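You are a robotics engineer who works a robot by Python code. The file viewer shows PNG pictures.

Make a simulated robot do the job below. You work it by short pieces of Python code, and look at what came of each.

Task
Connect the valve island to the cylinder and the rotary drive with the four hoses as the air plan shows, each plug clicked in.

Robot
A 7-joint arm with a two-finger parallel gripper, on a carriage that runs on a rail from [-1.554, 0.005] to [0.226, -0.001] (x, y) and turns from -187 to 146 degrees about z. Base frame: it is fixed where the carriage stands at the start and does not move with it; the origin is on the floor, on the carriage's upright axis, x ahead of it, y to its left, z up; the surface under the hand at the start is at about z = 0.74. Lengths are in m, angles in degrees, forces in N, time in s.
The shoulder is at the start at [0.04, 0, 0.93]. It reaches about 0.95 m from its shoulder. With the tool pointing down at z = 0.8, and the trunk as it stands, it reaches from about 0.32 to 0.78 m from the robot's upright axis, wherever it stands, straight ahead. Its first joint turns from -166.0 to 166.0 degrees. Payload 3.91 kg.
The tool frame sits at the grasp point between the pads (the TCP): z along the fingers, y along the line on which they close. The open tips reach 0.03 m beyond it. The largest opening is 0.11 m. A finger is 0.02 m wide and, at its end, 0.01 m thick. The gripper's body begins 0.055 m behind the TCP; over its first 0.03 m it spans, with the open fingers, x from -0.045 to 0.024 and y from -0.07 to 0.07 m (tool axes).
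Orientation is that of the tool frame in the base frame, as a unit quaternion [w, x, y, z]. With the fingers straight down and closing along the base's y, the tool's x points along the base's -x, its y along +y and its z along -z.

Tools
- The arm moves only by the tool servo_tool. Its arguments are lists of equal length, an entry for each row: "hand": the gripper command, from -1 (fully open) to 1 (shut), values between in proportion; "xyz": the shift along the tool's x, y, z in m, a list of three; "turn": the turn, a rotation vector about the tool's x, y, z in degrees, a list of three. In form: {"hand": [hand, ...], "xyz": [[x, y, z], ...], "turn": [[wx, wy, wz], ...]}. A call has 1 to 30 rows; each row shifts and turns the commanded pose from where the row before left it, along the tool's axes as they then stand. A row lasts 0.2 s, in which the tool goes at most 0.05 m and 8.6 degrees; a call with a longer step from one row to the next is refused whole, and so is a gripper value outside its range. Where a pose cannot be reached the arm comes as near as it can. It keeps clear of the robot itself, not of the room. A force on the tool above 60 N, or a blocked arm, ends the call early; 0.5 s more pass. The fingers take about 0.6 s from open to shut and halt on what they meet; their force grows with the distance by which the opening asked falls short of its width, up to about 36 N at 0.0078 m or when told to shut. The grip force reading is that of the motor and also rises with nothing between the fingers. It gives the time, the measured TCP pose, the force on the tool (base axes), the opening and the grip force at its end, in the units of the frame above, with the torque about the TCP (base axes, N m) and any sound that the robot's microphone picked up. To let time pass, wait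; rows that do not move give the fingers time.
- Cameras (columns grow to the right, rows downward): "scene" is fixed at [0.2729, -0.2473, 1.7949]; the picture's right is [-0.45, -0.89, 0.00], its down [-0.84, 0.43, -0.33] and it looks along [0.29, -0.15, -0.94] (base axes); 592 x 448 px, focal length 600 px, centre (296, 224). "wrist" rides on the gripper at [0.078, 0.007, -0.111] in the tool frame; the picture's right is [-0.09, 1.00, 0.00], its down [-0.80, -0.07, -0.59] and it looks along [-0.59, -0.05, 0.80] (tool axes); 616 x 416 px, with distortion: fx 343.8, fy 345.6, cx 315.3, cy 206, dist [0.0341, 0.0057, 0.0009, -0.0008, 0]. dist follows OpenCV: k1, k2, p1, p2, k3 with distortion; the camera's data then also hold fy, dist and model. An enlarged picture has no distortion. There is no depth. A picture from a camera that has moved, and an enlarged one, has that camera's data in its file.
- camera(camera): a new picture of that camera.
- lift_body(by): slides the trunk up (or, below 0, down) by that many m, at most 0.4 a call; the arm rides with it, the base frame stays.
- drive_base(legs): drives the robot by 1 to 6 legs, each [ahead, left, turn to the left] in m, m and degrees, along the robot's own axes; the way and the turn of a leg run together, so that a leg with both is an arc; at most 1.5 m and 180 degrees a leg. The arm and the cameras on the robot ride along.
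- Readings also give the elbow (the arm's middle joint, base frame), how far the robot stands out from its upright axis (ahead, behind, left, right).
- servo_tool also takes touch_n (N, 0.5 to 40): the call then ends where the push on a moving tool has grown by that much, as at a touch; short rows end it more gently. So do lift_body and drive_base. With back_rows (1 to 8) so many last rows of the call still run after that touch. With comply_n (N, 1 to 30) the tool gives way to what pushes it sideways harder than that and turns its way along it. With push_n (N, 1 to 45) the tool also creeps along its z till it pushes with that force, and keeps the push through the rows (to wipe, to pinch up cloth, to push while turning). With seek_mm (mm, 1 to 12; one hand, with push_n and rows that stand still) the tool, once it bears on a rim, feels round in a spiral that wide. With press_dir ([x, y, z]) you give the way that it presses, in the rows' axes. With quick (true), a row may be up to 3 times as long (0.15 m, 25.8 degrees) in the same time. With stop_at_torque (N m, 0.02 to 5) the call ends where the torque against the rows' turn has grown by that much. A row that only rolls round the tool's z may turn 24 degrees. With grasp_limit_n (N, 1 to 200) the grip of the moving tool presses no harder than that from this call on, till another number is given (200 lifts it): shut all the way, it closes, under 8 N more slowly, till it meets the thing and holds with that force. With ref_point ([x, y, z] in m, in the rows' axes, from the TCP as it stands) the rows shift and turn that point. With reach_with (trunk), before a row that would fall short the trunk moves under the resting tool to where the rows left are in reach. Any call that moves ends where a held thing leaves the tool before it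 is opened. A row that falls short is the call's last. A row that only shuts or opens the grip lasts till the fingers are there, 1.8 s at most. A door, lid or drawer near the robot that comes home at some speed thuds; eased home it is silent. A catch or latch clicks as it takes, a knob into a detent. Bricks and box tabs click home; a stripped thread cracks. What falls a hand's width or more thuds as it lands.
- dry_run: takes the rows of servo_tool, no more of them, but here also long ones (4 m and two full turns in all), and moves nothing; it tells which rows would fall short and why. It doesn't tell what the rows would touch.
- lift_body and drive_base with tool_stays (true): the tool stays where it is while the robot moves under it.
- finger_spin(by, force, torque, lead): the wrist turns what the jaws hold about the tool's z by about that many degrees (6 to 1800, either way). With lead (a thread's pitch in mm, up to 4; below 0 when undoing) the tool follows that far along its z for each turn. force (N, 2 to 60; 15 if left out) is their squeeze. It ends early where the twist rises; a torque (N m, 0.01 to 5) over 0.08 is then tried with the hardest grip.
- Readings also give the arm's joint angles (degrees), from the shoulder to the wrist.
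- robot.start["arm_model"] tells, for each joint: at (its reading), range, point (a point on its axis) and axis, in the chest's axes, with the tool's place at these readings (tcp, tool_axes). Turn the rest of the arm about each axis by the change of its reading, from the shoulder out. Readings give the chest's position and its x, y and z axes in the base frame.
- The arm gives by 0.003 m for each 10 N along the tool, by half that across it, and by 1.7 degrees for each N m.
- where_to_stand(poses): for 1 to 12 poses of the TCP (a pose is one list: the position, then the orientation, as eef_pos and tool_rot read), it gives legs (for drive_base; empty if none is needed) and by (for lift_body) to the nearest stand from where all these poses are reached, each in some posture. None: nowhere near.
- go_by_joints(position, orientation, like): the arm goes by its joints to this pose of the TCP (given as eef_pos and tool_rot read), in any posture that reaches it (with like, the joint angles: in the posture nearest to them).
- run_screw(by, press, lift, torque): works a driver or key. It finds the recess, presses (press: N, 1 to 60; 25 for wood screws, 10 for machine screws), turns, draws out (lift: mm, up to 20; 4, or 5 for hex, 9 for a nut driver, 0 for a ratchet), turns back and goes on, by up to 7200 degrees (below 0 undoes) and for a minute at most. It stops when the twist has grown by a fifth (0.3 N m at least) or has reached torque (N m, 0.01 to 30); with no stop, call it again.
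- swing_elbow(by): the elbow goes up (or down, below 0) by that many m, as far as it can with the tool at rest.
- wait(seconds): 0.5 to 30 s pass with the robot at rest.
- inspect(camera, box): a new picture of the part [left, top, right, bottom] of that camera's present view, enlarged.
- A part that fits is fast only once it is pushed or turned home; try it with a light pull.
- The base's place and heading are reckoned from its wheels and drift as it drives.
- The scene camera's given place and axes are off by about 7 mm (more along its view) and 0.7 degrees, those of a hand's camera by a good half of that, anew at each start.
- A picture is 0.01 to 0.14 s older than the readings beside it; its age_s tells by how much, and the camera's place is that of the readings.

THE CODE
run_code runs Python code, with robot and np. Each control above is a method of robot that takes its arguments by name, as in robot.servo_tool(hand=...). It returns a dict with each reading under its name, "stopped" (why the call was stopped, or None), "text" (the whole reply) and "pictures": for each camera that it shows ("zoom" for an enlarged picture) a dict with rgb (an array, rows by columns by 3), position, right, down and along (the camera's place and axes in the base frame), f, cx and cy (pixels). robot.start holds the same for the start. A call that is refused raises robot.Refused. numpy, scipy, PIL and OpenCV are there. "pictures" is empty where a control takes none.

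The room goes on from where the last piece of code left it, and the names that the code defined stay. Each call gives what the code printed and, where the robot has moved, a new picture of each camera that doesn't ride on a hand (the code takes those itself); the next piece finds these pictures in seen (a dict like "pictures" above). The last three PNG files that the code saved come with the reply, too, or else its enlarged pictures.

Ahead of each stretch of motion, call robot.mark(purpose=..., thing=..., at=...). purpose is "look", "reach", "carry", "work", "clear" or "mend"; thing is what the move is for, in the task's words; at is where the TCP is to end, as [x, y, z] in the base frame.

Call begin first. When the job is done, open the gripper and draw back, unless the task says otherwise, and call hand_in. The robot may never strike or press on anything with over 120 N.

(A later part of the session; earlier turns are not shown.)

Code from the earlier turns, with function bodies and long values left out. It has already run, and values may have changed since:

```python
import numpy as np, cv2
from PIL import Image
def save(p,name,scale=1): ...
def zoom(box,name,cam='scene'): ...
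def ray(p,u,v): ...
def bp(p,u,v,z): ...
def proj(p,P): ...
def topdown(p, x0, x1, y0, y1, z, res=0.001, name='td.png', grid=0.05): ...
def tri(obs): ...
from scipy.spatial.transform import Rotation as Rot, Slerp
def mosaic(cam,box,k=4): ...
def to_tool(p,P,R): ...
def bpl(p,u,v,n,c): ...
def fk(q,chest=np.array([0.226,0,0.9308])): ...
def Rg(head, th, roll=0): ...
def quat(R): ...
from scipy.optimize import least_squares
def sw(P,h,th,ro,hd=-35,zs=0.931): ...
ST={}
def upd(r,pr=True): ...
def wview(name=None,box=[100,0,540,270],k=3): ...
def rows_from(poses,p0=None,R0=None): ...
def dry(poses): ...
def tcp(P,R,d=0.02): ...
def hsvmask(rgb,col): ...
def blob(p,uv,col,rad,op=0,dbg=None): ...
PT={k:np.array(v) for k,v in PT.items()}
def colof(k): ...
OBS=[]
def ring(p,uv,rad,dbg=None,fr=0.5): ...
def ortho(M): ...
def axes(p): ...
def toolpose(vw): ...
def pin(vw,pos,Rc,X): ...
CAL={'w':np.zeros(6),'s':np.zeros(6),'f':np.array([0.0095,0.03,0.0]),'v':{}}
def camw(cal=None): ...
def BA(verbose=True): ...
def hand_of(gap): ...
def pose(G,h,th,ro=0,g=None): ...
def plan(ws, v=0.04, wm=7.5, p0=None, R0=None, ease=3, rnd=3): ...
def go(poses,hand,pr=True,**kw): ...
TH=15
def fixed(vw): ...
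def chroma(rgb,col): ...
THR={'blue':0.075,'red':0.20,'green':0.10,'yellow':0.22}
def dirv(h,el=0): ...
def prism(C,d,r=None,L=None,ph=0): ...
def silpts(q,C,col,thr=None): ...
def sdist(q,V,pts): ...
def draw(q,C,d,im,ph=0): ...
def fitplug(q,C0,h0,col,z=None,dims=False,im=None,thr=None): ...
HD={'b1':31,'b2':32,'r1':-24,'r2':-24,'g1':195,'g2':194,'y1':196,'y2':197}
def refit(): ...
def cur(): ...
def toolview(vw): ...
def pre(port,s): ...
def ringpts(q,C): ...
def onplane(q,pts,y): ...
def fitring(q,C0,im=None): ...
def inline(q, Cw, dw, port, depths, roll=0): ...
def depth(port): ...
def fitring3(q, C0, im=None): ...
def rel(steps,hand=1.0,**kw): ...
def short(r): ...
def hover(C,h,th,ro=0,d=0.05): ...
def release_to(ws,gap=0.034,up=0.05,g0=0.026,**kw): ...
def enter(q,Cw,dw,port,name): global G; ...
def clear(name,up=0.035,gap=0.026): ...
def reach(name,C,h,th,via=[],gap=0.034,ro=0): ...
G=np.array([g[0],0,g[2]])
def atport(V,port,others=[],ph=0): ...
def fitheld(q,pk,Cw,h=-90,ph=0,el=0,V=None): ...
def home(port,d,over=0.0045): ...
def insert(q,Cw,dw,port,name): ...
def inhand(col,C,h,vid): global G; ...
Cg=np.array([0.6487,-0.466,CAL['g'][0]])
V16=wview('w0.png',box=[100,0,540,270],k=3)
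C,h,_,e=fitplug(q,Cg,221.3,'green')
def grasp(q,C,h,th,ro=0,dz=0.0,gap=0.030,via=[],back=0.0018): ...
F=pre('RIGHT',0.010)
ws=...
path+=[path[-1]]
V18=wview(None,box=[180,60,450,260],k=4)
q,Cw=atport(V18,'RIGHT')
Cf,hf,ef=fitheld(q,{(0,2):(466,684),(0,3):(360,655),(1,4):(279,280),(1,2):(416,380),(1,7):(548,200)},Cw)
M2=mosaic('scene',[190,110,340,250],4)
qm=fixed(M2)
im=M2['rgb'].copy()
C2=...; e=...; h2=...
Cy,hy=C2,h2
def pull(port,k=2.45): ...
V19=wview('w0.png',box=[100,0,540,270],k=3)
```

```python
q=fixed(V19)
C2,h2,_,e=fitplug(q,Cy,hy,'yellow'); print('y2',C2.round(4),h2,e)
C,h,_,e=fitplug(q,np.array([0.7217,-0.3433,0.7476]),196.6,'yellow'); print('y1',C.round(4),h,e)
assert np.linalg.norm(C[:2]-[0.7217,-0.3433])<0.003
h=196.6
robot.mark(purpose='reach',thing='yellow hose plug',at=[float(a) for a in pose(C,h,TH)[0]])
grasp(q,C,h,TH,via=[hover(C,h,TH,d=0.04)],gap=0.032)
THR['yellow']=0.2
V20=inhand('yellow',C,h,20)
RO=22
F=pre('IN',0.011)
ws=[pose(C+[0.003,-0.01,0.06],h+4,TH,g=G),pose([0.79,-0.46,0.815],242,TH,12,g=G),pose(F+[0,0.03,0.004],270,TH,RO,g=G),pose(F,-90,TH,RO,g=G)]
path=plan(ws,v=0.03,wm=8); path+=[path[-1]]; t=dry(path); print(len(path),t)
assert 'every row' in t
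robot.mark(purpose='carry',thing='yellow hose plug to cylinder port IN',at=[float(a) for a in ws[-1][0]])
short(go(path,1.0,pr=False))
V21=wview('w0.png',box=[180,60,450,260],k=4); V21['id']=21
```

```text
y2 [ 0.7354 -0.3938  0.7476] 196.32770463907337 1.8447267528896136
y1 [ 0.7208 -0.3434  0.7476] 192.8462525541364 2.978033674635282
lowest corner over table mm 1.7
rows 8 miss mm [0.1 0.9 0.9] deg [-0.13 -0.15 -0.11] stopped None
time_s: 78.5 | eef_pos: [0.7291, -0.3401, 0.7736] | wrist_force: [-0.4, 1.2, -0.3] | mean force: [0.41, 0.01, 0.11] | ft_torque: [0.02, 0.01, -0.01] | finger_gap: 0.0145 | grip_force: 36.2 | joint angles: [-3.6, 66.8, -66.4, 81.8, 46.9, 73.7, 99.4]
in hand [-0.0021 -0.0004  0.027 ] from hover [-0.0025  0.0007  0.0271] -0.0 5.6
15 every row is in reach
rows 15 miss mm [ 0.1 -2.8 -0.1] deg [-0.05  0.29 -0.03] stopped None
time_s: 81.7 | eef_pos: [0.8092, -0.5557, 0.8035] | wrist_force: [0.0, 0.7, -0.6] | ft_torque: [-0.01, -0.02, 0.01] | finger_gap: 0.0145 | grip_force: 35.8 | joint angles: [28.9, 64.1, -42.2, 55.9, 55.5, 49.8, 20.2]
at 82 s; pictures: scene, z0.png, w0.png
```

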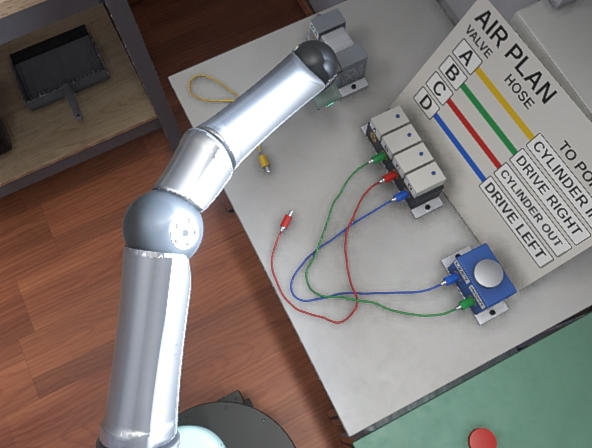

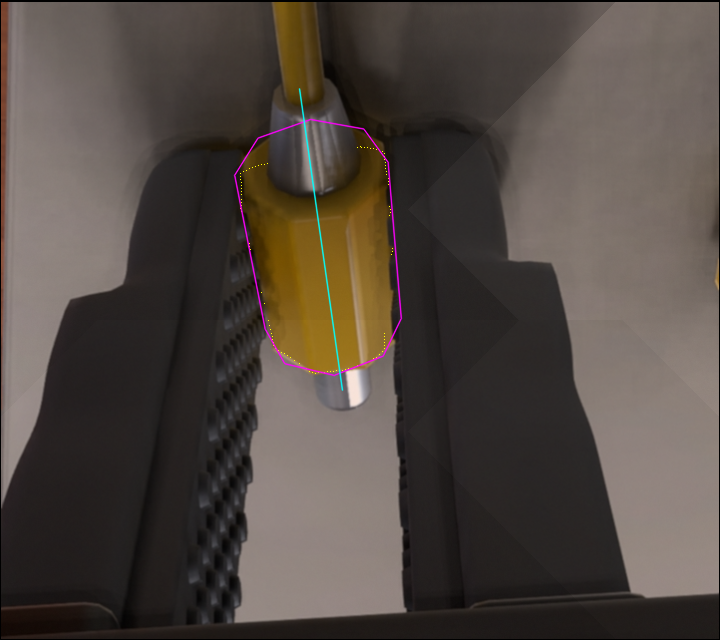

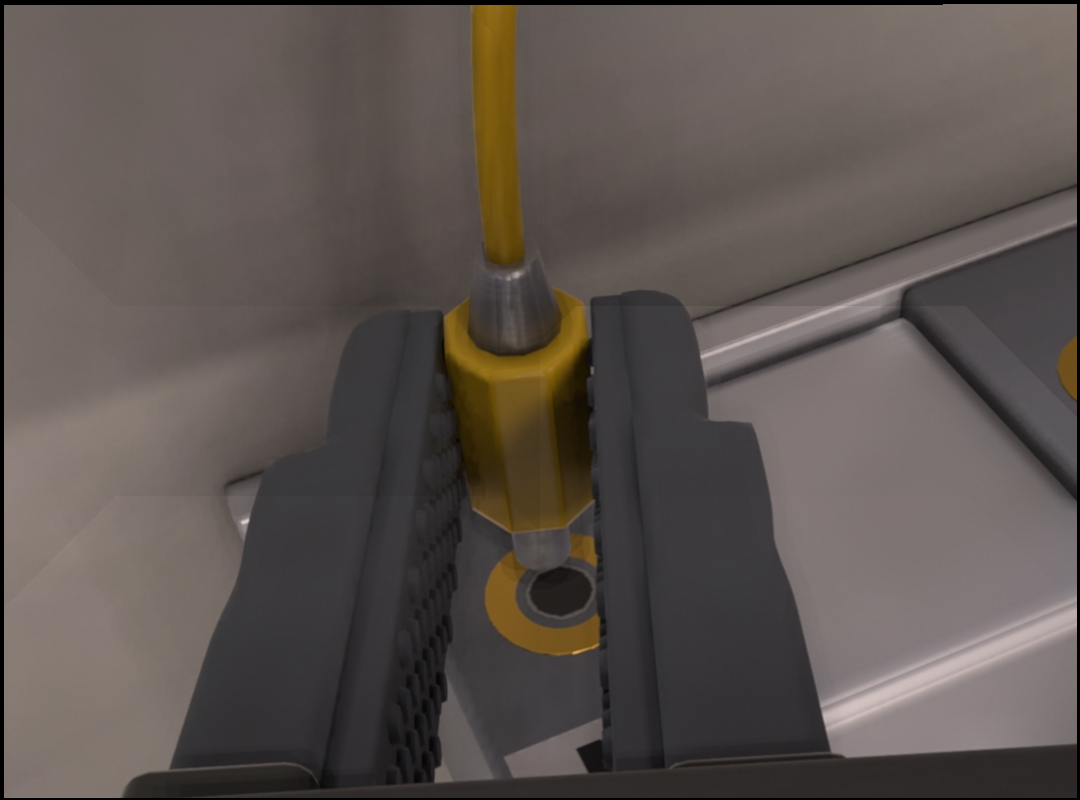

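```python
V21b=wview(None,box=[250,90,530,250],k=5); V21b['id']=21
q=fixed(V21b); im=V21b['rgb'].copy()
Cw=q['TP']+q['TR']@G
def masked(q,Cw,d=None):
    q2=dict(q); im=q['rgb'].copy(); uv=proj(q,prism(Cw,dirv(-90),r=0.0092,L=0.026)); cv2.fillConvexPoly(im,cv2.convexHull(uv.astype(np.int32)),(80,80,80)); q2['rgb']=im; return q2
qq=masked(q,Cw)
for k in ('IN','OUT'):
    C,C3,rr,inl=fitring3(qq,PT[k],im); print(k,PT[k].round(4),C.round(4),C3.round(4),rr.round(5),round(inl,2))
print('plug',Cw.round(4))
Image.fromarray(im).save('z0.png')
Image.fromarray(V21['rgb'][200:760,300:800]).resize((1000,1120),Image.LANCZOS).save('z1.png')
```

```text
IN [ 0.8187 -0.5977  0.78  ] [ 0.8198 -0.5977  0.7794] [ 0.8196 -0.5972  0.7798] [0.01002 0.00598] 0.77
OUT [ 0.9063 -0.5979  0.7802] [ 0.9078 -0.5979  0.7795] [ 0.9077 -0.5978  0.7796] [0.00993 0.00603] 0.94
plug [ 0.8181 -0.5634  0.7802]
at 82 s; pictures: z0.png, z1.png
```

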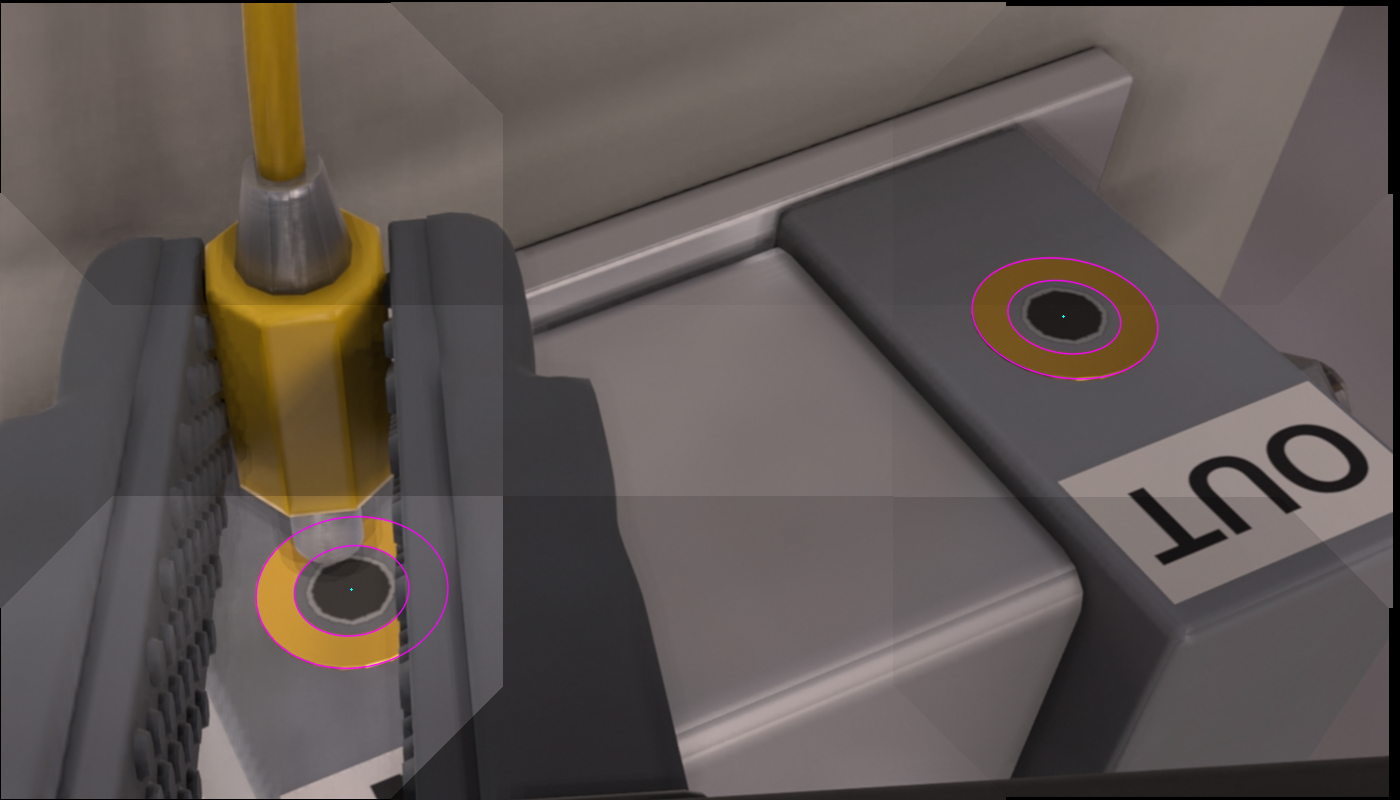

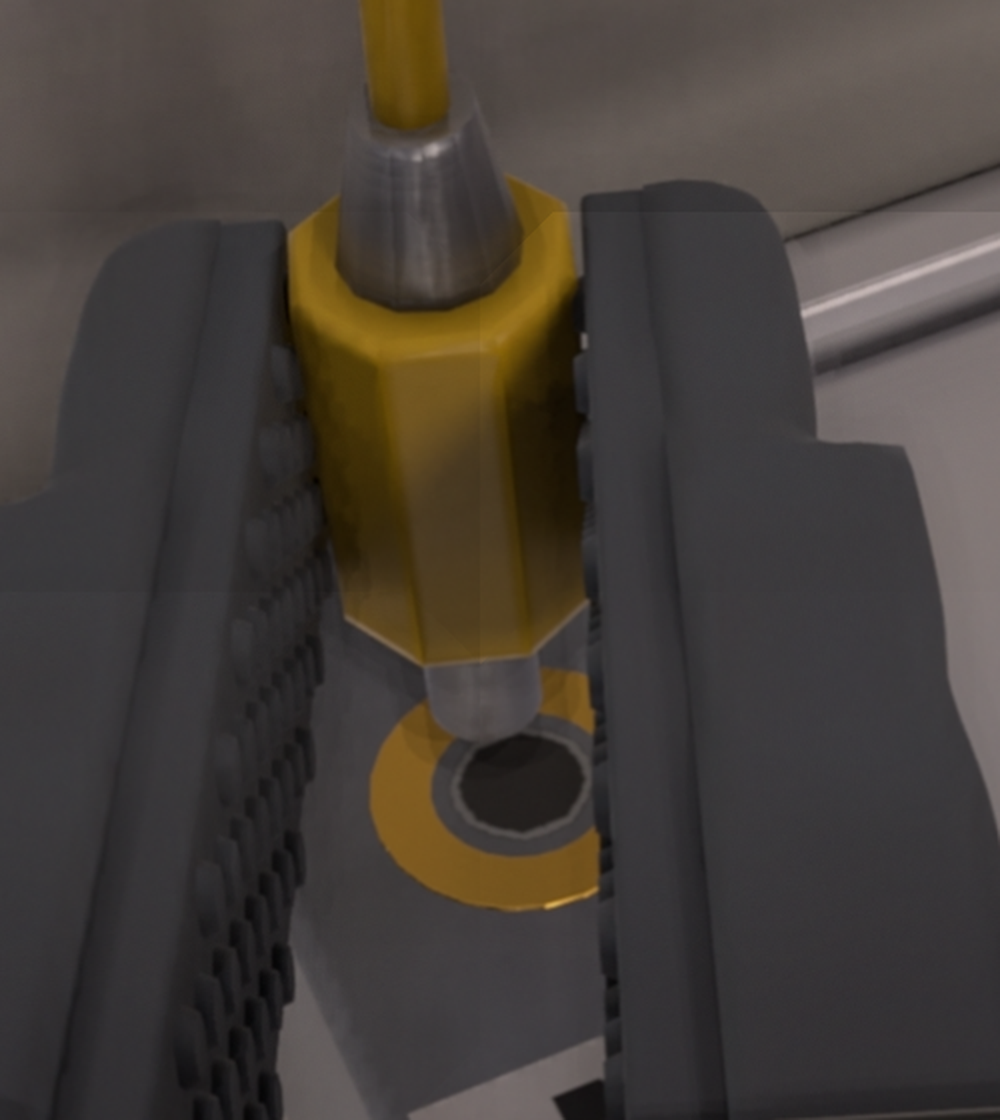

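```python
for k in ('IN','OUT'):
    C,C3,rr,inl=fitring3(qq,PT[k]); OBS.append((V21b,k,proj(qq,C)[0]))
BA(False)
q=fixed(V21b); Cw=q['TP']+q['TR']@G; qq=masked(q,Cw)
for k in ('IN','OUT'):
    C,C3,rr,inl=fitring3(qq,PT[k]); print(k,PT[k].round(4),C.round(4),C3.round(4))
def fitheld(q,pk,Cw,h=-90,ph=0,el=0,ro=0,sg=0.0004):
    pk={k:np.array(uv)/2+[300,200] for k,uv in pk.items()}
    up=Rot.from_rotvec(np.array([0,-1,0])*np.radians(ro)).as_matrix()@np.array([0,0,1.])
    def f(x):
        Vv=prism(x[:3],dirv(x[3]*1000,x[4]*1000),L=0.0236,ph=x[5]*1000)
        return np.r_[np.concatenate([proj(q,Vv[e*8+i])[0]-uv for (e,i),uv in pk.items()]),(x[:3]-Cw)@up/sg,(x[4]*1000-el)/1.0]
    s=least_squares(f,np.r_[Cw,h/1000,el/1000,ph/1000],x_scale=0.001); print('fit',s.x[:3].round(4),(s.x[3:]*1000).round(1),'res',s.fun.round(1),'in tool',(q['TR'].T@(s.x[:3]-q['TP'])).round(4))
    return s.x[:3],s.x[3]*1000,s.x[4]*1000
q=fixed(V21); print(Cw.round(4))
pk={(0,2):(530,655),(0,3):(424,665),(0,1):(587,602),(0,4):(346,616),(1,2):(497,347),(1,3):(381,358),(1,5):(288,234),(1,7):(508,176),(1,0):(565,210)}
fitheld(q,pk,Cw,ro=22,sg=0.01)
Cf,hf,ef=fitheld(q,pk,Cw,ro=22,sg=0.0005)
```

```text
IN [ 0.8195 -0.5978  0.7795] [ 0.8195 -0.5978  0.7795] [ 0.8194 -0.5973  0.7799]
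OUT [ 0.9076 -0.5979  0.7796] [ 0.9076 -0.5979  0.7796] [ 0.9075 -0.5978  0.7797]
[ 0.8179 -0.5635  0.7801]
fit [ 0.8187 -0.5664  0.7778] [-91.6   1.4  -1.2] res [-2.5  1.5 -2.1 -0.   4.4 -1.3  0.3 -0.   0.1  0.7 -1.  -0.7  5.9  0.1
 -8.8 -2.7  3.7  2.3 -0.2  1.4] in tool [-0.0042 -0.0001  0.0301]
fit [ 0.8185 -0.5654  0.7787] [-91.4   1.   -1.2] res [-2.3  2.2 -2.2  0.7  4.9 -1.  -0.2  0.3  0.4  1.2 -1.3 -0.1  5.2 -0.5
 -8.7 -3.8  4.2  1.6 -3.   1. ] in tool [-0.0036 -0.      0.0289]
at 82 s; pictures: none, as the robot has not moved
```

```python
pk2={k:v for k,v in pk.items() if k not in ((1,7),(0,1))}
fitheld(q,pk2,Cw,ro=22,sg=0.01)
Cf,hf,ef=fitheld(q,pk2,Cw,ro=22,sg=0.0005)
im=V21['rgb'].copy(); draw(q,Cw,dirv(-90),im,ph=-1)
t=np.linspace(0,2*np.pi,40); uv=proj(q,Cw+[0,-0.0233,0]+0.0035*np.c_[np.cos(t),0*t,np.sin(t)]); cv2.polylines(im,[np.round(uv*16).astype(np.int32)],True,(0,255,0),1,cv2.LINE_AA,4)
Image.fromarray(im[200:760,300:800]).resize((1000,1120),Image.LANCZOS).save('z1.png')
```

```text
fit [ 0.8183 -0.5652  0.7787] [-90.8   0.6  -3.5] res [-0.6 -0.5 -0.4 -0.1  0.   0.6  0.5 -0.1 -1.1  0.6  1.2  0.9  0.3 -1.5
 -0.1  0.6] in tool [-0.0033 -0.0002  0.0288]
fit [ 0.8181 -0.5644  0.7794] [-90.6   0.3  -3.5] res [-0.3 -0.1 -0.4  0.3 -0.2  0.7  0.7  0.2 -1.4  0.9  0.7  0.3  0.8 -2.1
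 -1.5  0.3] in tool [-0.0028 -0.0001  0.0279]
at 82 s; pictures: z1.png
```

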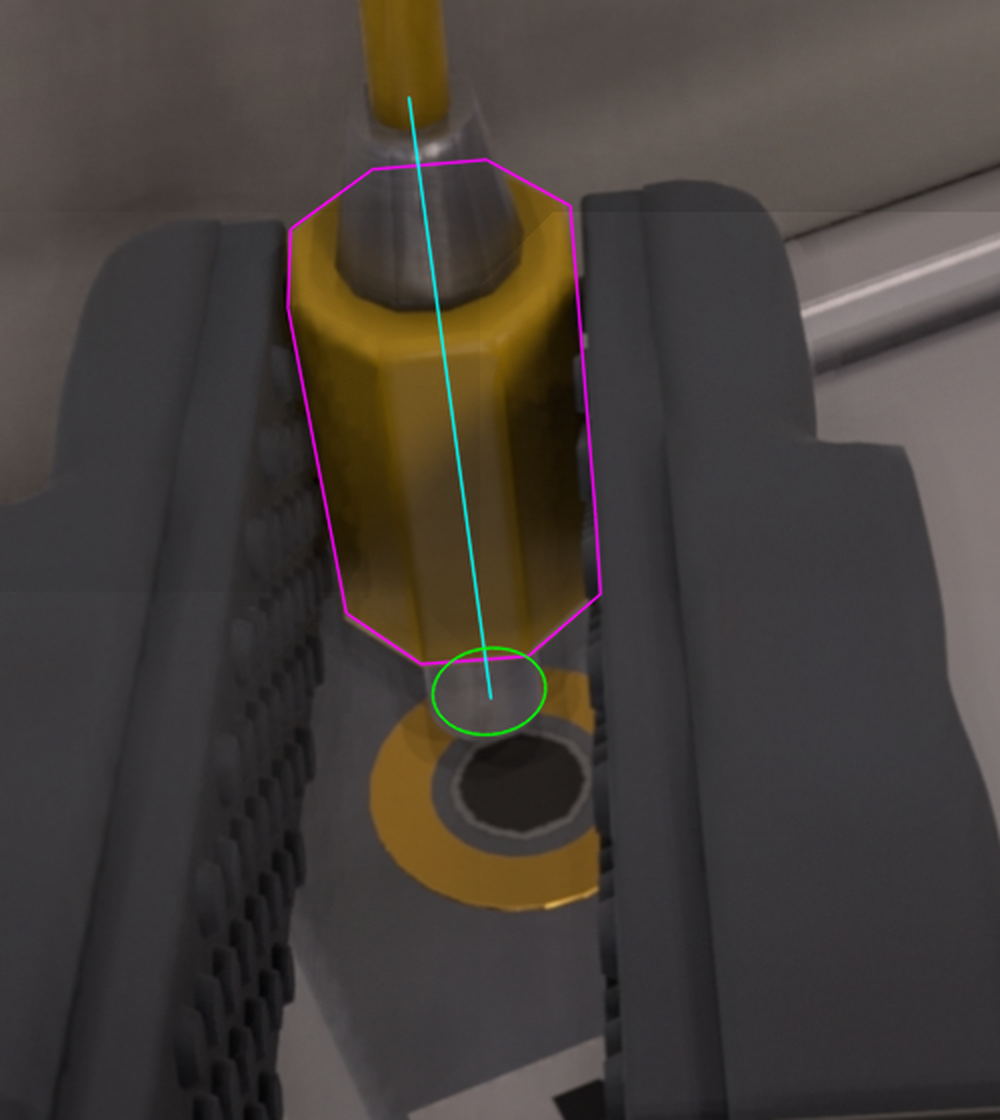

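```python
Z=insert(q,np.array([0.8180,-0.5642,0.7798]),dirv(-90.5),'IN','yellow hose plug into cylinder port IN')
```

```text
rows 5 miss mm [ 1.1  0.3 -0.3] deg [0.14 0.   0.18] stopped None
time_s: 83.1 | eef_pos: [0.8111, -0.5685, 0.8032] | wrist_force: [0.5, 1.1, -0.8] | ft_torque: [0.08, 0.02, 0.05] | finger_gap: 0.0145 | grip_force: 35.5 | joint angles: [31.1, 66.0, -41.9, 51.4, 55.1, 51.7, 21.0]
dx, depth, dz [ 1.   4.7 -0.8]
time_s: 84.7 | eef_pos: [0.8103, -0.5757, 0.803] | wrist_force: [-2.8, 10.2, -0.9] | ft_torque: [0.25, 0.05, 0.01] | finger_gap: 0.0145 | grip_force: 36.0 | joint angles: [33.1, 67.5, -41.6, 47.6, 55.1, 53.4, 21.9]
dx, depth, dz [ 0.2 12.3 -1. ]
at 85 s; pictures: scene, z0.png
```

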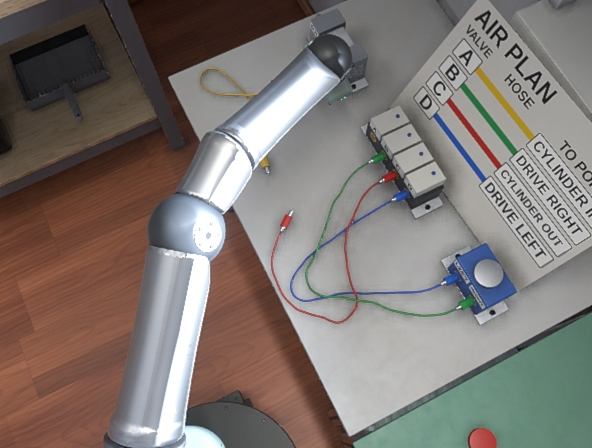

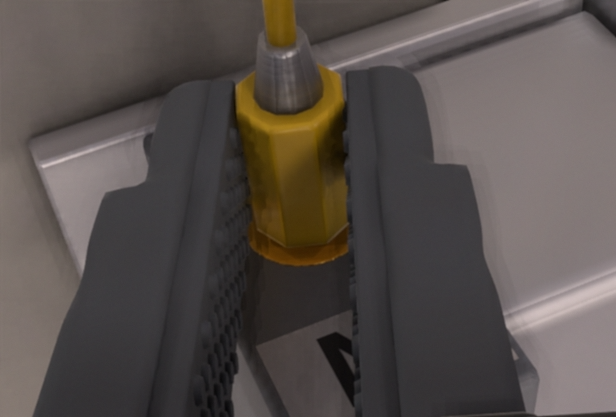

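```python
r=rel([[0,-0.00125,0]]*2+[[0,0,0]],touch_n=15); print(depth('IN'))
if 'snap' in r['text']: pull('IN')
Z=zoom([255,110,375,250],'z0.png',cam='wrist')
```

```text
time_s: 85.5 | eef_pos: [0.8109, -0.5789, 0.8028] | wrist_force: [-4.5, 11.9, -0.9] | ft_torque: [0.22, 0.11, -0.06] | finger_gap: 0.0145 | grip_force: 36.0 | joint angles: [33.4, 67.9, -41.7, 46.8, 54.9, 53.8, 22.4] | heard: snap
[ 0.6 14.4 -1. ]
time_s: 86.4 | eef_pos: [0.8108, -0.5786, 0.8025] | wrist_force: [-0.3, -2.2, -3.1] | mean force: [0.49, -1.47, -2.63] | ft_torque: [0.06, 0.04, -0.02] | finger_gap: 0.0145 | grip_force: 36.2 | joint angles: [32.8, 67.3, -41.6, 48.2, 55.0, 52.6, 21.8]
dx, depth, dz [ 0.6 14.7 -1. ]
at 86 s; pictures: scene, z0.png
```

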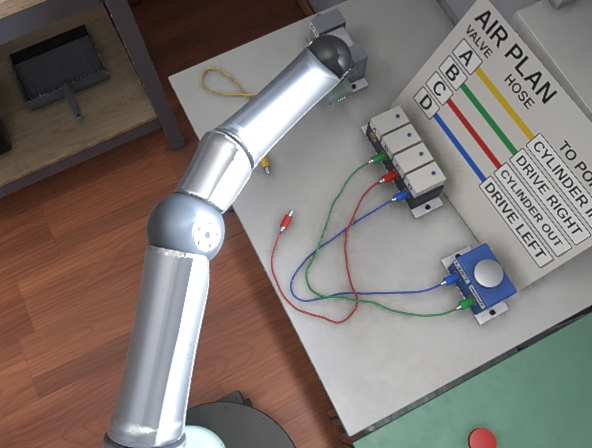

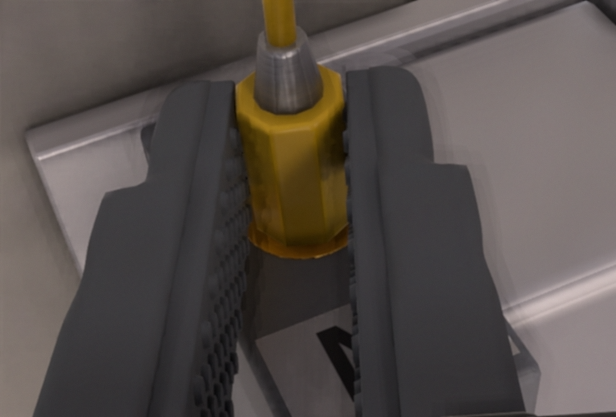

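```python
r=rel([[0,0.0015,0]]+[[0,0,0]]*2); print(depth('IN'))
Z=zoom([245,140,295,185],'z0.png'); qz=fixed(Z)
Z2=zoom([255,110,375,250],'z1.png',cam='wrist')
```

```text
time_s: 87.1 | eef_pos: [0.8108, -0.5785, 0.8023] | wrist_force: [-0.1, -4.9, -3.2] | mean force: [0.55, -5.34, -2.65] | ft_torque: [-0.03, 0.03, -0.05] | finger_gap: 0.0145 | grip_force: 35.7 | joint angles: [32.6, 67.1, -41.6, 48.7, 55.0, 52.1, 21.6]
[-0.1 15.2 -0.8]
at 87 s; pictures: scene, z0.png, z1.png
```

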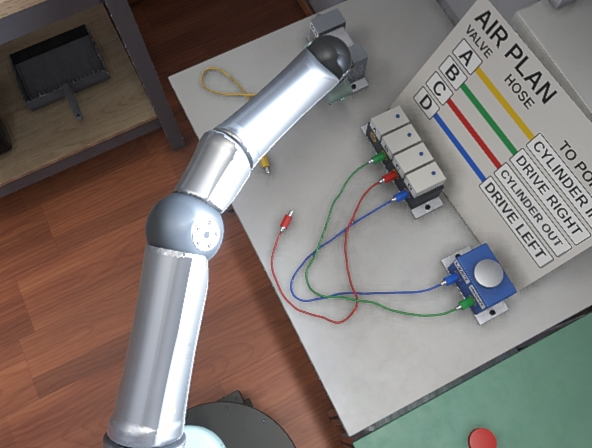

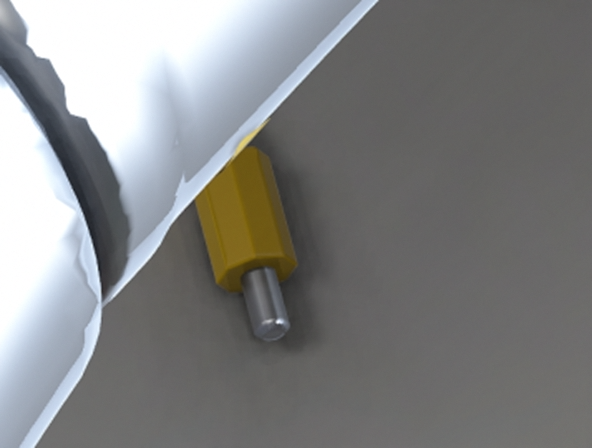

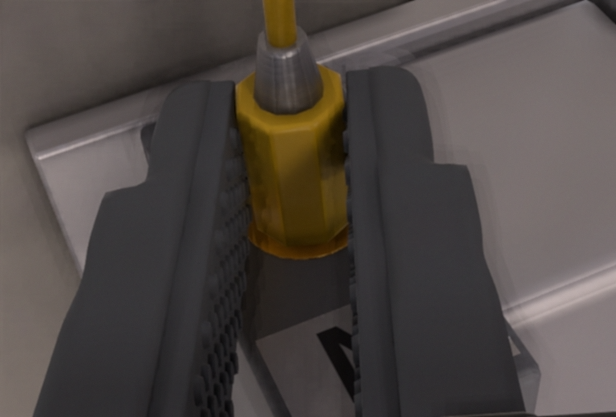

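```python
a=bp(qz,272,329,CAL['g'][0]); b=bp(qz,257,270,CAL['g'][0]); d=(a-b)/np.linalg.norm(a-b); hy=np.degrees(np.arctan2(d[1],d[0]))%360; Cy=b-0.0118*d; print(Cy,hy)
clear('yellow hose plug in cylinder port IN')
reach('second yellow hose plug',Cy,hy,TH,via=[pose([0.78,-0.50,0.84],235,TH,12)])
V22=wview('w0.png',box=[100,0,540,270],k=3); V22['id']=22
```

```text
[ 0.72786579 -0.39929519  0.74771434] 167.0308513471569
rows 5 miss mm [1.1 3.7 1.6] deg [0.2  0.43 0.01] stopped None
time_s: 88.5 | eef_pos: [0.798, -0.5672, 0.8354] | wrist_force: [-0.3, -0.3, -0.2] | ft_torque: [0.01, 0.03, -0.02] | finger_gap: 0.0263 | grip_force: 0.1 | joint angles: [30.6, 62.7, -43.4, 53.6, 54.9, 53.7, 20.1]
every row is in reach
rows 15 miss mm [-0.6 -1.4 -0.4] deg [ 0.28 -0.35  0.42] stopped None
time_s: 92.1 | eef_pos: [0.7464, -0.4051, 0.8207] | wrist_force: [-0.3, 0.4, 0.1] | ft_torque: [0.0, 0.0, 0.01] | finger_gap: 0.0345 | grip_force: 0.1 | joint angles: [11.5, 69.6, -67.0, 59.2, 49.1, 91.6, 128.7]
at 92 s; pictures: scene, w0.png
```

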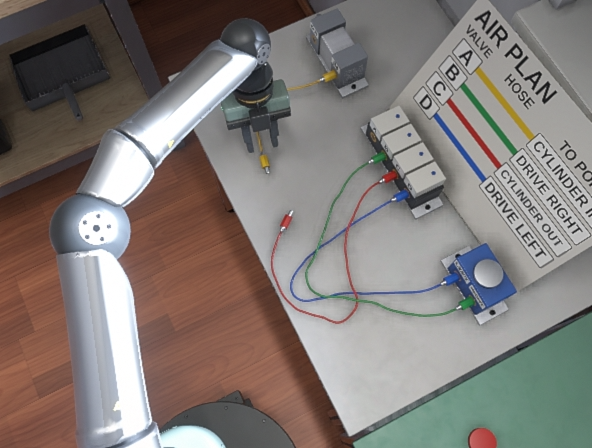

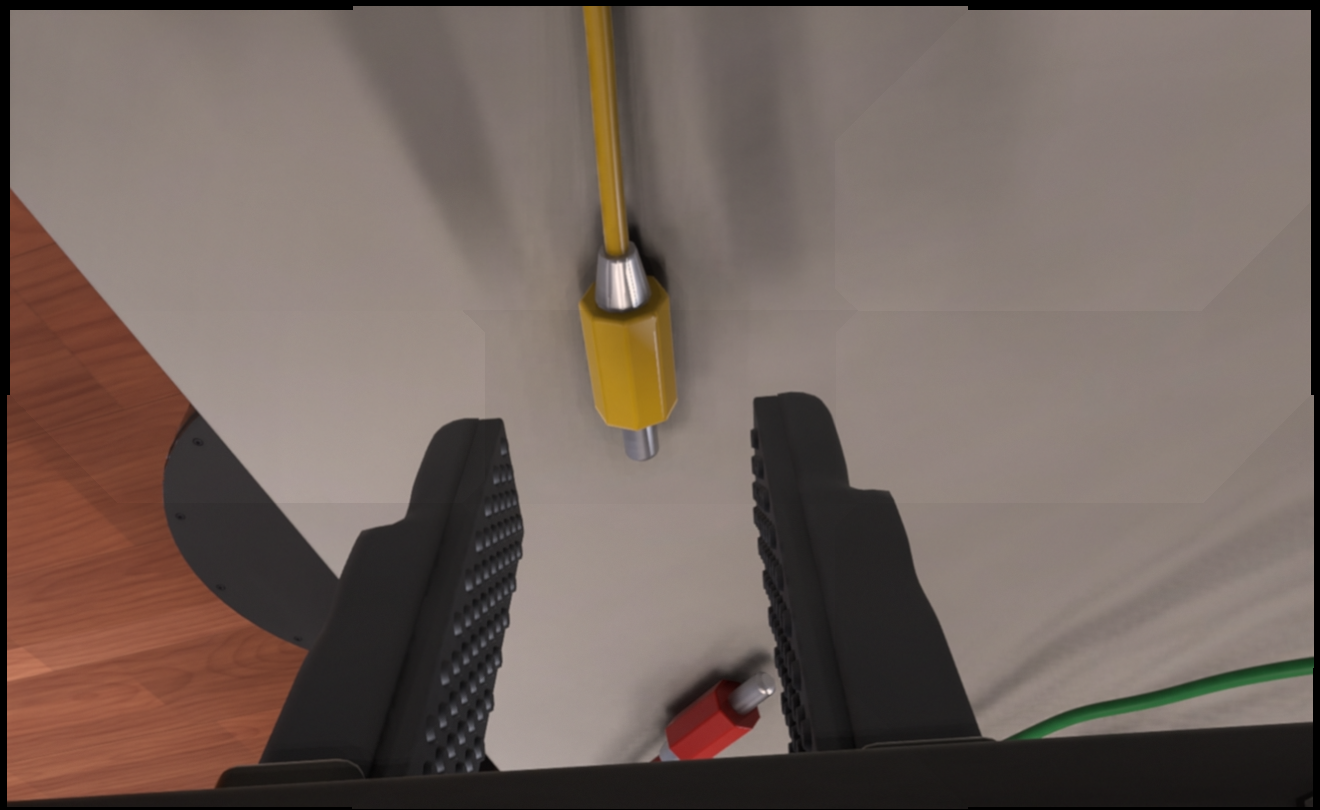

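```python
q=fixed(V22); C,h,_,e=fitplug(q,Cy,hy,'yellow'); print(C.round(4),h,e)
assert abs(h-hy)<4
grasp(q,C,h,TH,dz=-0.0005)
V23=inhand('yellow',C,h,23)
F=pre('A',0.011)
ws=[pose(C+[-0.005,-0.005,0.05],h+8,TH,g=G),pose([0.675,-0.47,0.80],232,TH,g=G),pose(F+[0,0.03,0.004],268,TH,g=G),pose(F,-90,TH,g=G)]
path=plan(ws,v=0.03,wm=8); path+=[path[-1]]; t=dry(path); print(len(path),t)
assert 'every row' in t
robot.mark(purpose='carry',thing='yellow hose plug to valve port A',at=[float(a) for a in ws[-1][0]])
short(go(path,1.0,pr=False))
V24=wview(None,box=[180,60,450,260],k=4); V24['id']=24
def atport(V,port,ph=0):
    q=fixed(V); qq=masked(q,q['TP']+q['TR']@G)
    C,C3,rr,inl=fitring3(qq,PT[port]); print(port,C.round(4),C3.round(4),rr.round(5),round(inl,2)); OBS.append((V,port,proj(q,C)[0]))
    BA(False); q=fixed(V); im=V['rgb'].copy(); Cw=q['TP']+q['TR']@G
    C,C3,rr,inl=fitring3(masked(q,Cw),PT[port],im); print('port',PT[port].round(4),'seen',C.round(4),C3.round(4))
    draw(q,Cw,dirv(-90),im,ph=ph); print('plug',Cw.round(4))
    Image.fromarray(im[200:760,300:800]).resize((1000,1120)).save('z1.png')
    return q,Cw
q,Cw=atport(V24,'A')
```

```text
[ 0.7275 -0.3988  0.7477] 167.4148500066583 4.116501399775751
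lowest corner over table mm 1.2
rows 6 miss mm [ 0.2 -0.   0.5] deg [-0.16  0.05 -0.14] stopped None
time_s: 94.1 | eef_pos: [0.736, -0.4007, 0.7728] | wrist_force: [-0.4, 0.2, 0.4] | mean force: [0.17, 0.36, 0.15] | ft_torque: [0.0, 0.03, 0.0] | finger_gap: 0.0143 | grip_force: 35.7 | joint angles: [9.5, 72.0, -66.5, 64.8, 50.8, 86.5, 126.7]
in hand [-0.0017 -0.0002  0.0267] from hover [-0.0017  0.0002  0.0267] -0.0 5.9
17 every row is in reach
rows 17 miss mm [ 0.4  0.3 -0.1] deg [ 0.05 -0.04 -0.32] stopped None
time_s: 97.9 | eef_pos: [0.6669, -0.5529, 0.805] | wrist_force: [-0.7, 0.1, -0.1] | ft_torque: [0.02, -0.01, 0.01] | finger_gap: 0.0143 | grip_force: 36.0 | joint angles: [25.6, 58.2, -48.8, 71.7, 38.7, 54.1, 17.0]
A [ 0.6668 -0.5976  0.7798] [ 0.6668 -0.5972  0.7801] [0.01007 0.00592] 0.77
port [ 0.6666 -0.5976  0.7798] seen [ 0.6666 -0.5976  0.7798] [ 0.6666 -0.5971  0.7801]
plug [ 0.6659 -0.5613  0.7793]
at 98 s; pictures: scene, z0.png, z1.png
```

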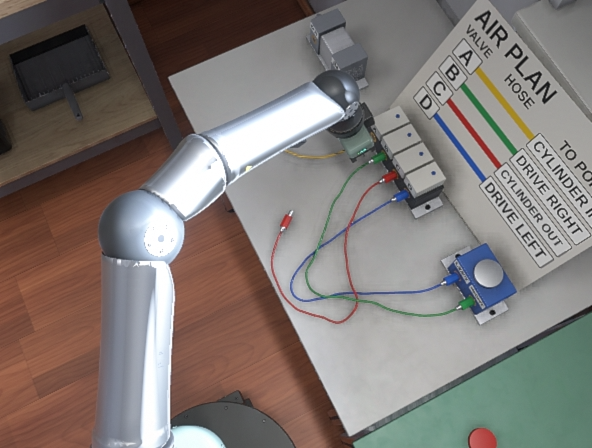

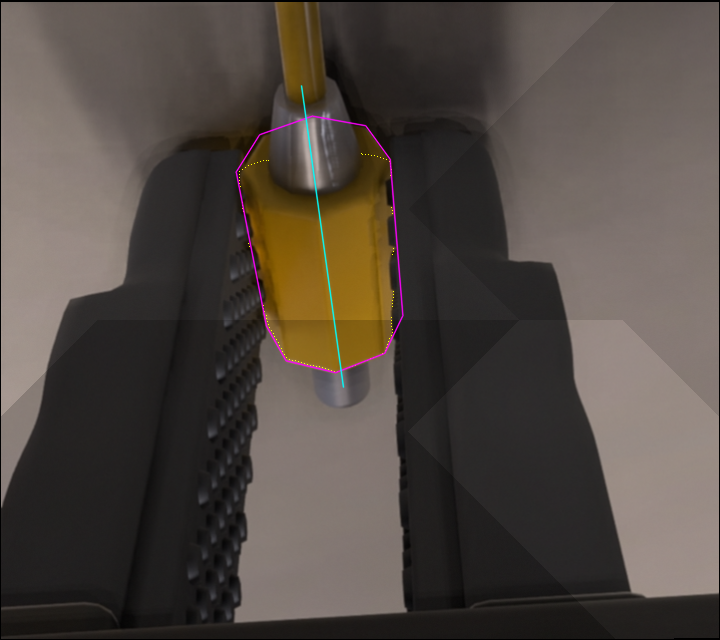

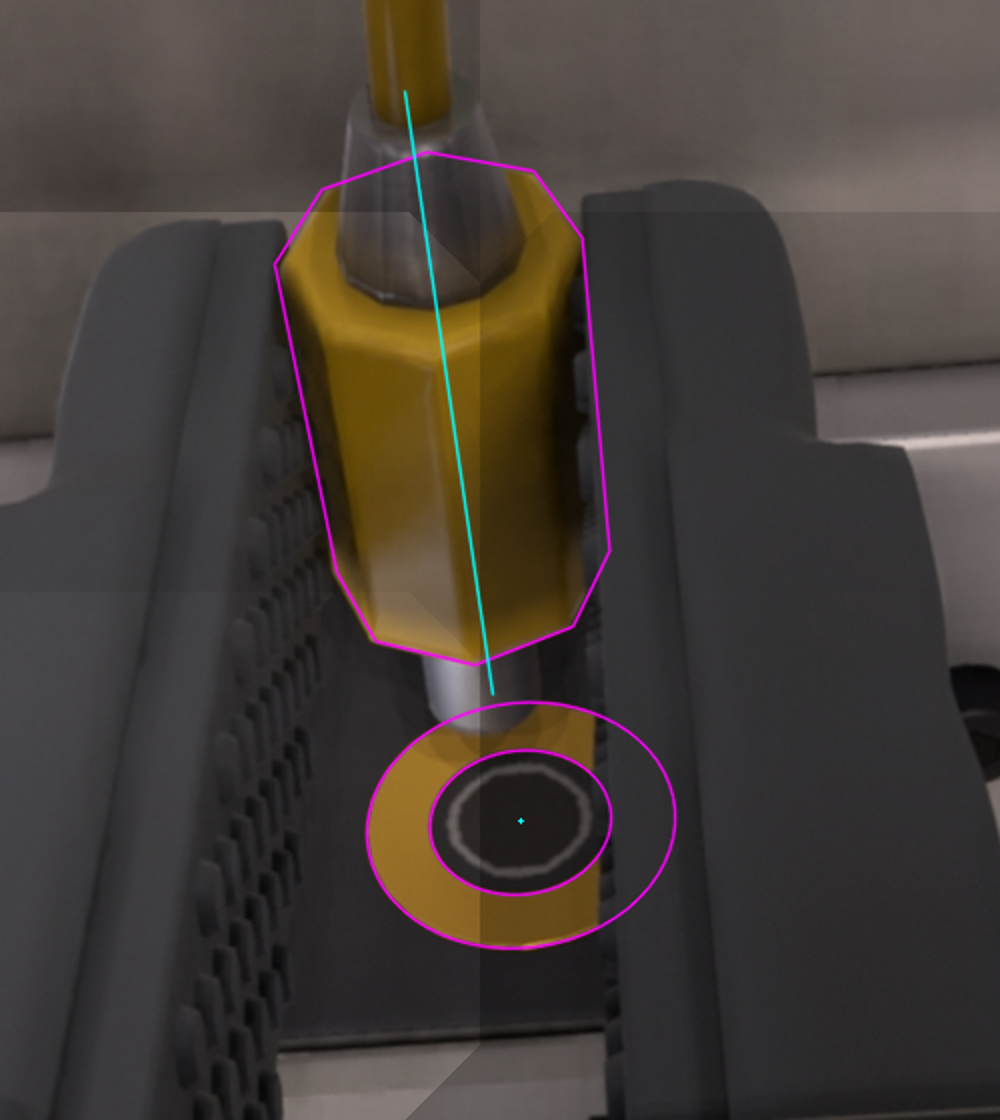

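```python
def insert(q,Cw,dw,port,name,over=0.006,k=2.3):
    r,d=enter(q,Cw,dw,port,name)
    if d[1]>3.5 and abs(r['wrist_force'][1])<5:
        r=home(port,d,over)
        if 'snap' in r['text']: pull(port,k)
    return zoom([255,110,375,250],'z0.png',cam='wrist')
Z=insert(q,Cw+[0,0,0.0004],dirv(-91),'A','yellow hose plug into valve port A')
```

```text
rows 5 miss mm [-0.4  2.5  1.5] deg [-0.11  0.04  0.23] stopped stopped in row 5: the force on the tool changed by as much as was asked; the commanded pose now lies on the row's line, as far along as the tool got
time_s: 99.5 | eef_pos: [0.6661, -0.5673, 0.8062] | wrist_force: [-1.0, -0.5, 1.7] | ft_torque: [-0.08, -0.01, -0.01] | finger_gap: 0.0143 | grip_force: 35.9 | joint angles: [27.8, 59.3, -48.0, 68.6, 38.6, 55.0, 15.8] | stopped in row 5: the force on the tool changed by as much as was asked; the commanded pose now lies on the row's line, as far along as the tool got
dx, depth, dz [-0.3  2.7  1. ]
at 100 s; pictures: scene, z0.png
```

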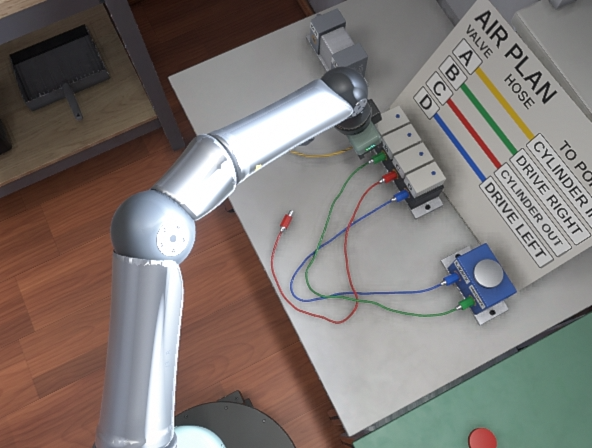

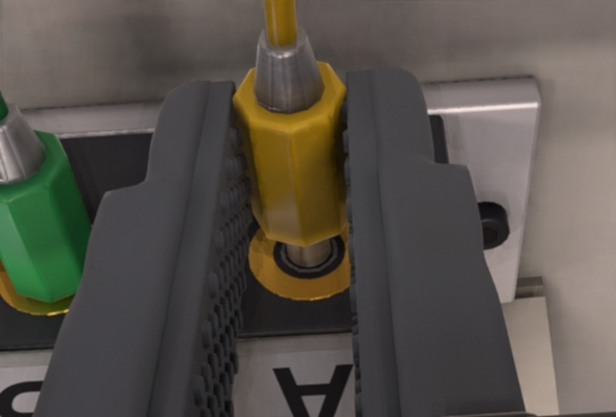

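```python
r=home('A',depth('A'),0.005)
if 'snap' in r['text']: pull('A',2.4)
Z=zoom([255,110,375,250],'z0.png',cam='wrist')
```

```text
time_s: 101.3 | eef_pos: [0.6665, -0.5772, 0.8043] | wrist_force: [-3.0, 10.8, 3.4] | ft_torque: [0.21, 0.1, -0.11] | finger_gap: 0.0143 | grip_force: 36.4 | joint angles: [29.9, 60.8, -47.5, 64.6, 38.4, 57.4, 16.5] | heard: snap
dx, depth, dz [-0.2 12.7  0.3]
time_s: 102.2 | eef_pos: [0.6663, -0.5768, 0.8038] | wrist_force: [0.8, -5.5, 1.1] | mean force: [1.34, -5.11, 0.86] | ft_torque: [-0.16, -0.03, 0.05] | finger_gap: 0.0143 | grip_force: 35.5 | joint angles: [29.2, 60.1, -47.6, 66.3, 38.4, 55.5, 16.1]
dx, depth, dz [-0.  12.4 -0.3]
at 102 s; pictures: scene, z0.png
```

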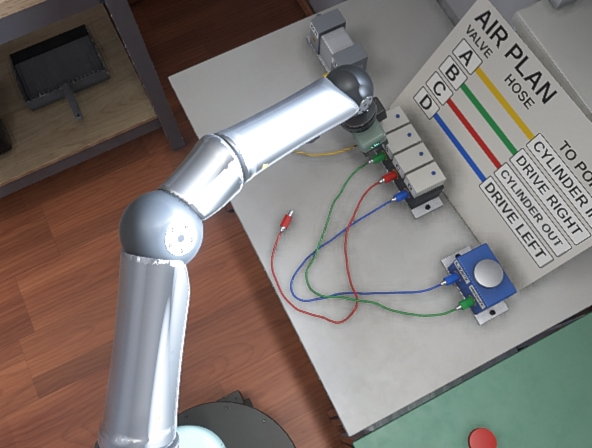

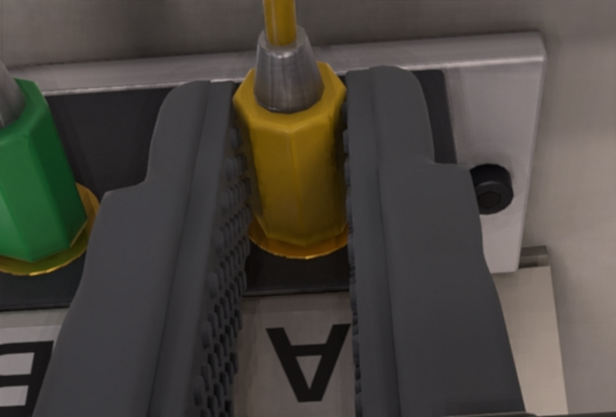

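```python
Zc2=zoom([370,150,420,205],'z0.png')
Zd2=zoom([435,265,490,315],'z1.png')
M3=mosaic('scene',[250,180,400,335],4); qm=fixed(M3); im=M3['rgb'].copy()
THR['red']=0.14
Cr,hr,_,e=fitplug(qm,np.array([0.595,-0.38,0.7477]),-50,'red',im=im); print(Cr,hr,e)
Image.fromarray(im).resize((900,930)).save('z2.png')
```

```text
[ 0.6011645  -0.38112368  0.74769551] -52.208427952666625 0.8137561617260533
at 102 s; pictures: z0.png, z1.png, z2.png
```

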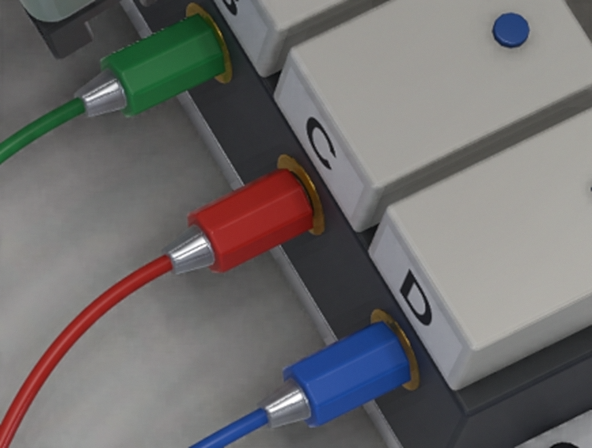

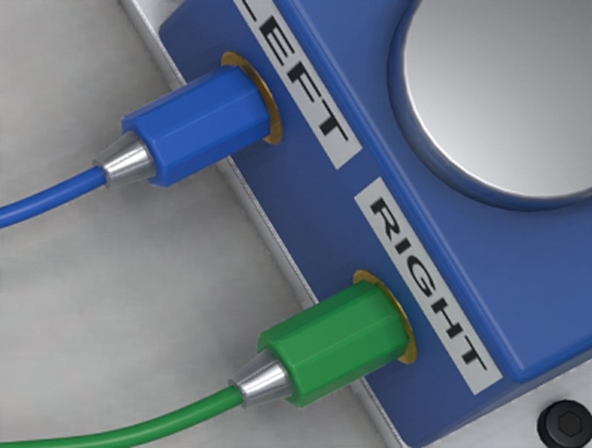

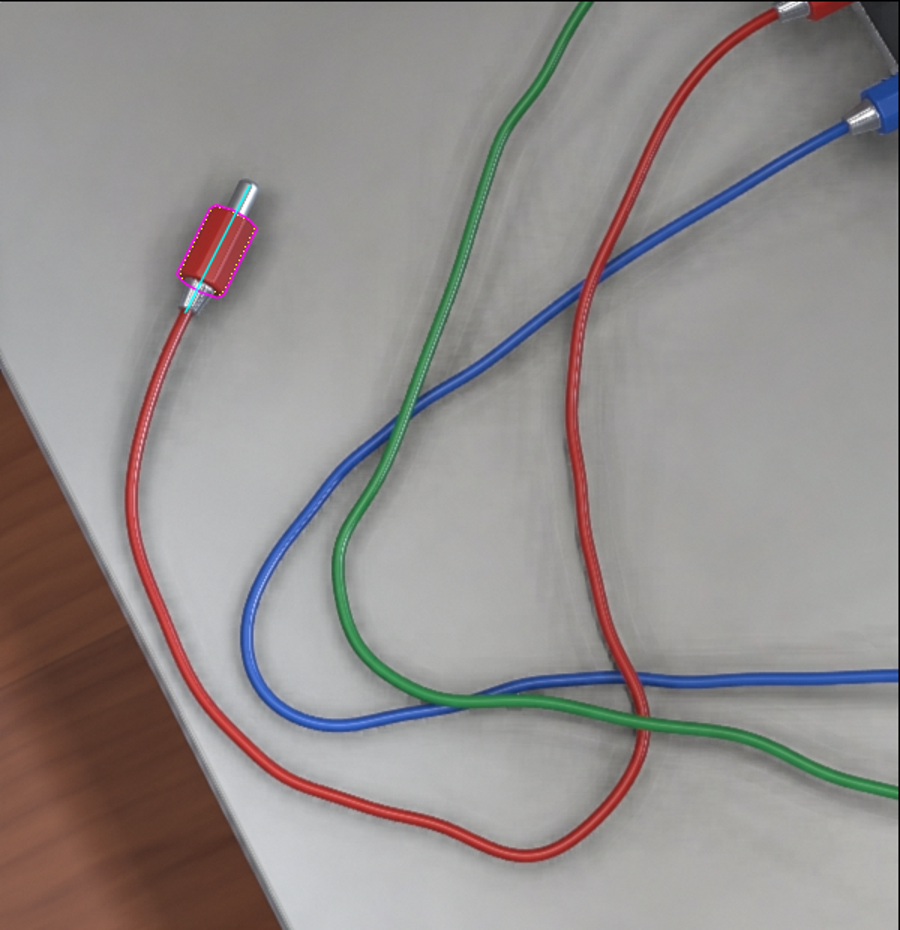

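```python
clear('yellow hose plug in valve port A',up=0.03)
Cc=PT['C']+np.array([0,0.0128,0]); G=np.array([-0.0025,0,0.025])
p,R=pose(Cc,-90,TH,g=G)
path=plan([(p-0.034*R[:,2],R),(p-0.02*R[:,2],R),(p,R)],v=0.025,ease=2); path+=[path[-1]]
for a,b in path: print(((a+b@G-Cc)*1000).round(0),end=' ')
robot.mark(purpose='reach',thing='red hose plug in valve port C',at=[float(a) for a in p])
short(go(path,hand_of(0.029),pr=False))
V25=wview(None,box=[180,60,450,260],k=4); V25['id']=25
q=fixed(V25); im=V25['rgb'].copy(); draw(q,Cc,dirv(-90),im); print('plug in tool',(q['TR'].T@(Cc-q['TP'])).round(4))
Image.fromarray(im).save('z0.png')
```

```text
rows 5 miss mm [ 0.7  1.5 -0.3] deg [ 0.37  0.23 -0.05] stopped None
time_s: 103.8 | eef_pos: [0.6668, -0.5685, 0.8329] | wrist_force: [-0.5, -0.7, 0.6] | ft_torque: [0.04, -0.06, 0.03] | finger_gap: 0.0265 | grip_force: 0.1 | joint angles: [28.2, 57.6, -48.5, 66.6, 37.0, 58.1, 16.8]
[73.  7. 30.] [50.  8. 31.] [28.  8. 32.] [ 5.  8. 30.] [ 0.  3. 11.] [0. 0. 0.] [0. 0. 0.] rows 7 miss mm [-1.1 -0.3  0.8] deg [ 0.14 -0.03  0.41] stopped None
time_s: 105.4 | eef_pos: [0.5815, -0.576, 0.8039] | wrist_force: [-0.1, 0.1, -0.1] | ft_torque: [-0.04, -0.02, -0.03] | finger_gap: 0.0296 | grip_force: 0.0 | joint angles: [31.2, 53.7, -47.1, 80.2, 39.3, 49.1, 5.9]
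plug in tool [-0.0021  0.0005  0.0254]
at 105 s; pictures: scene, z0.png
```

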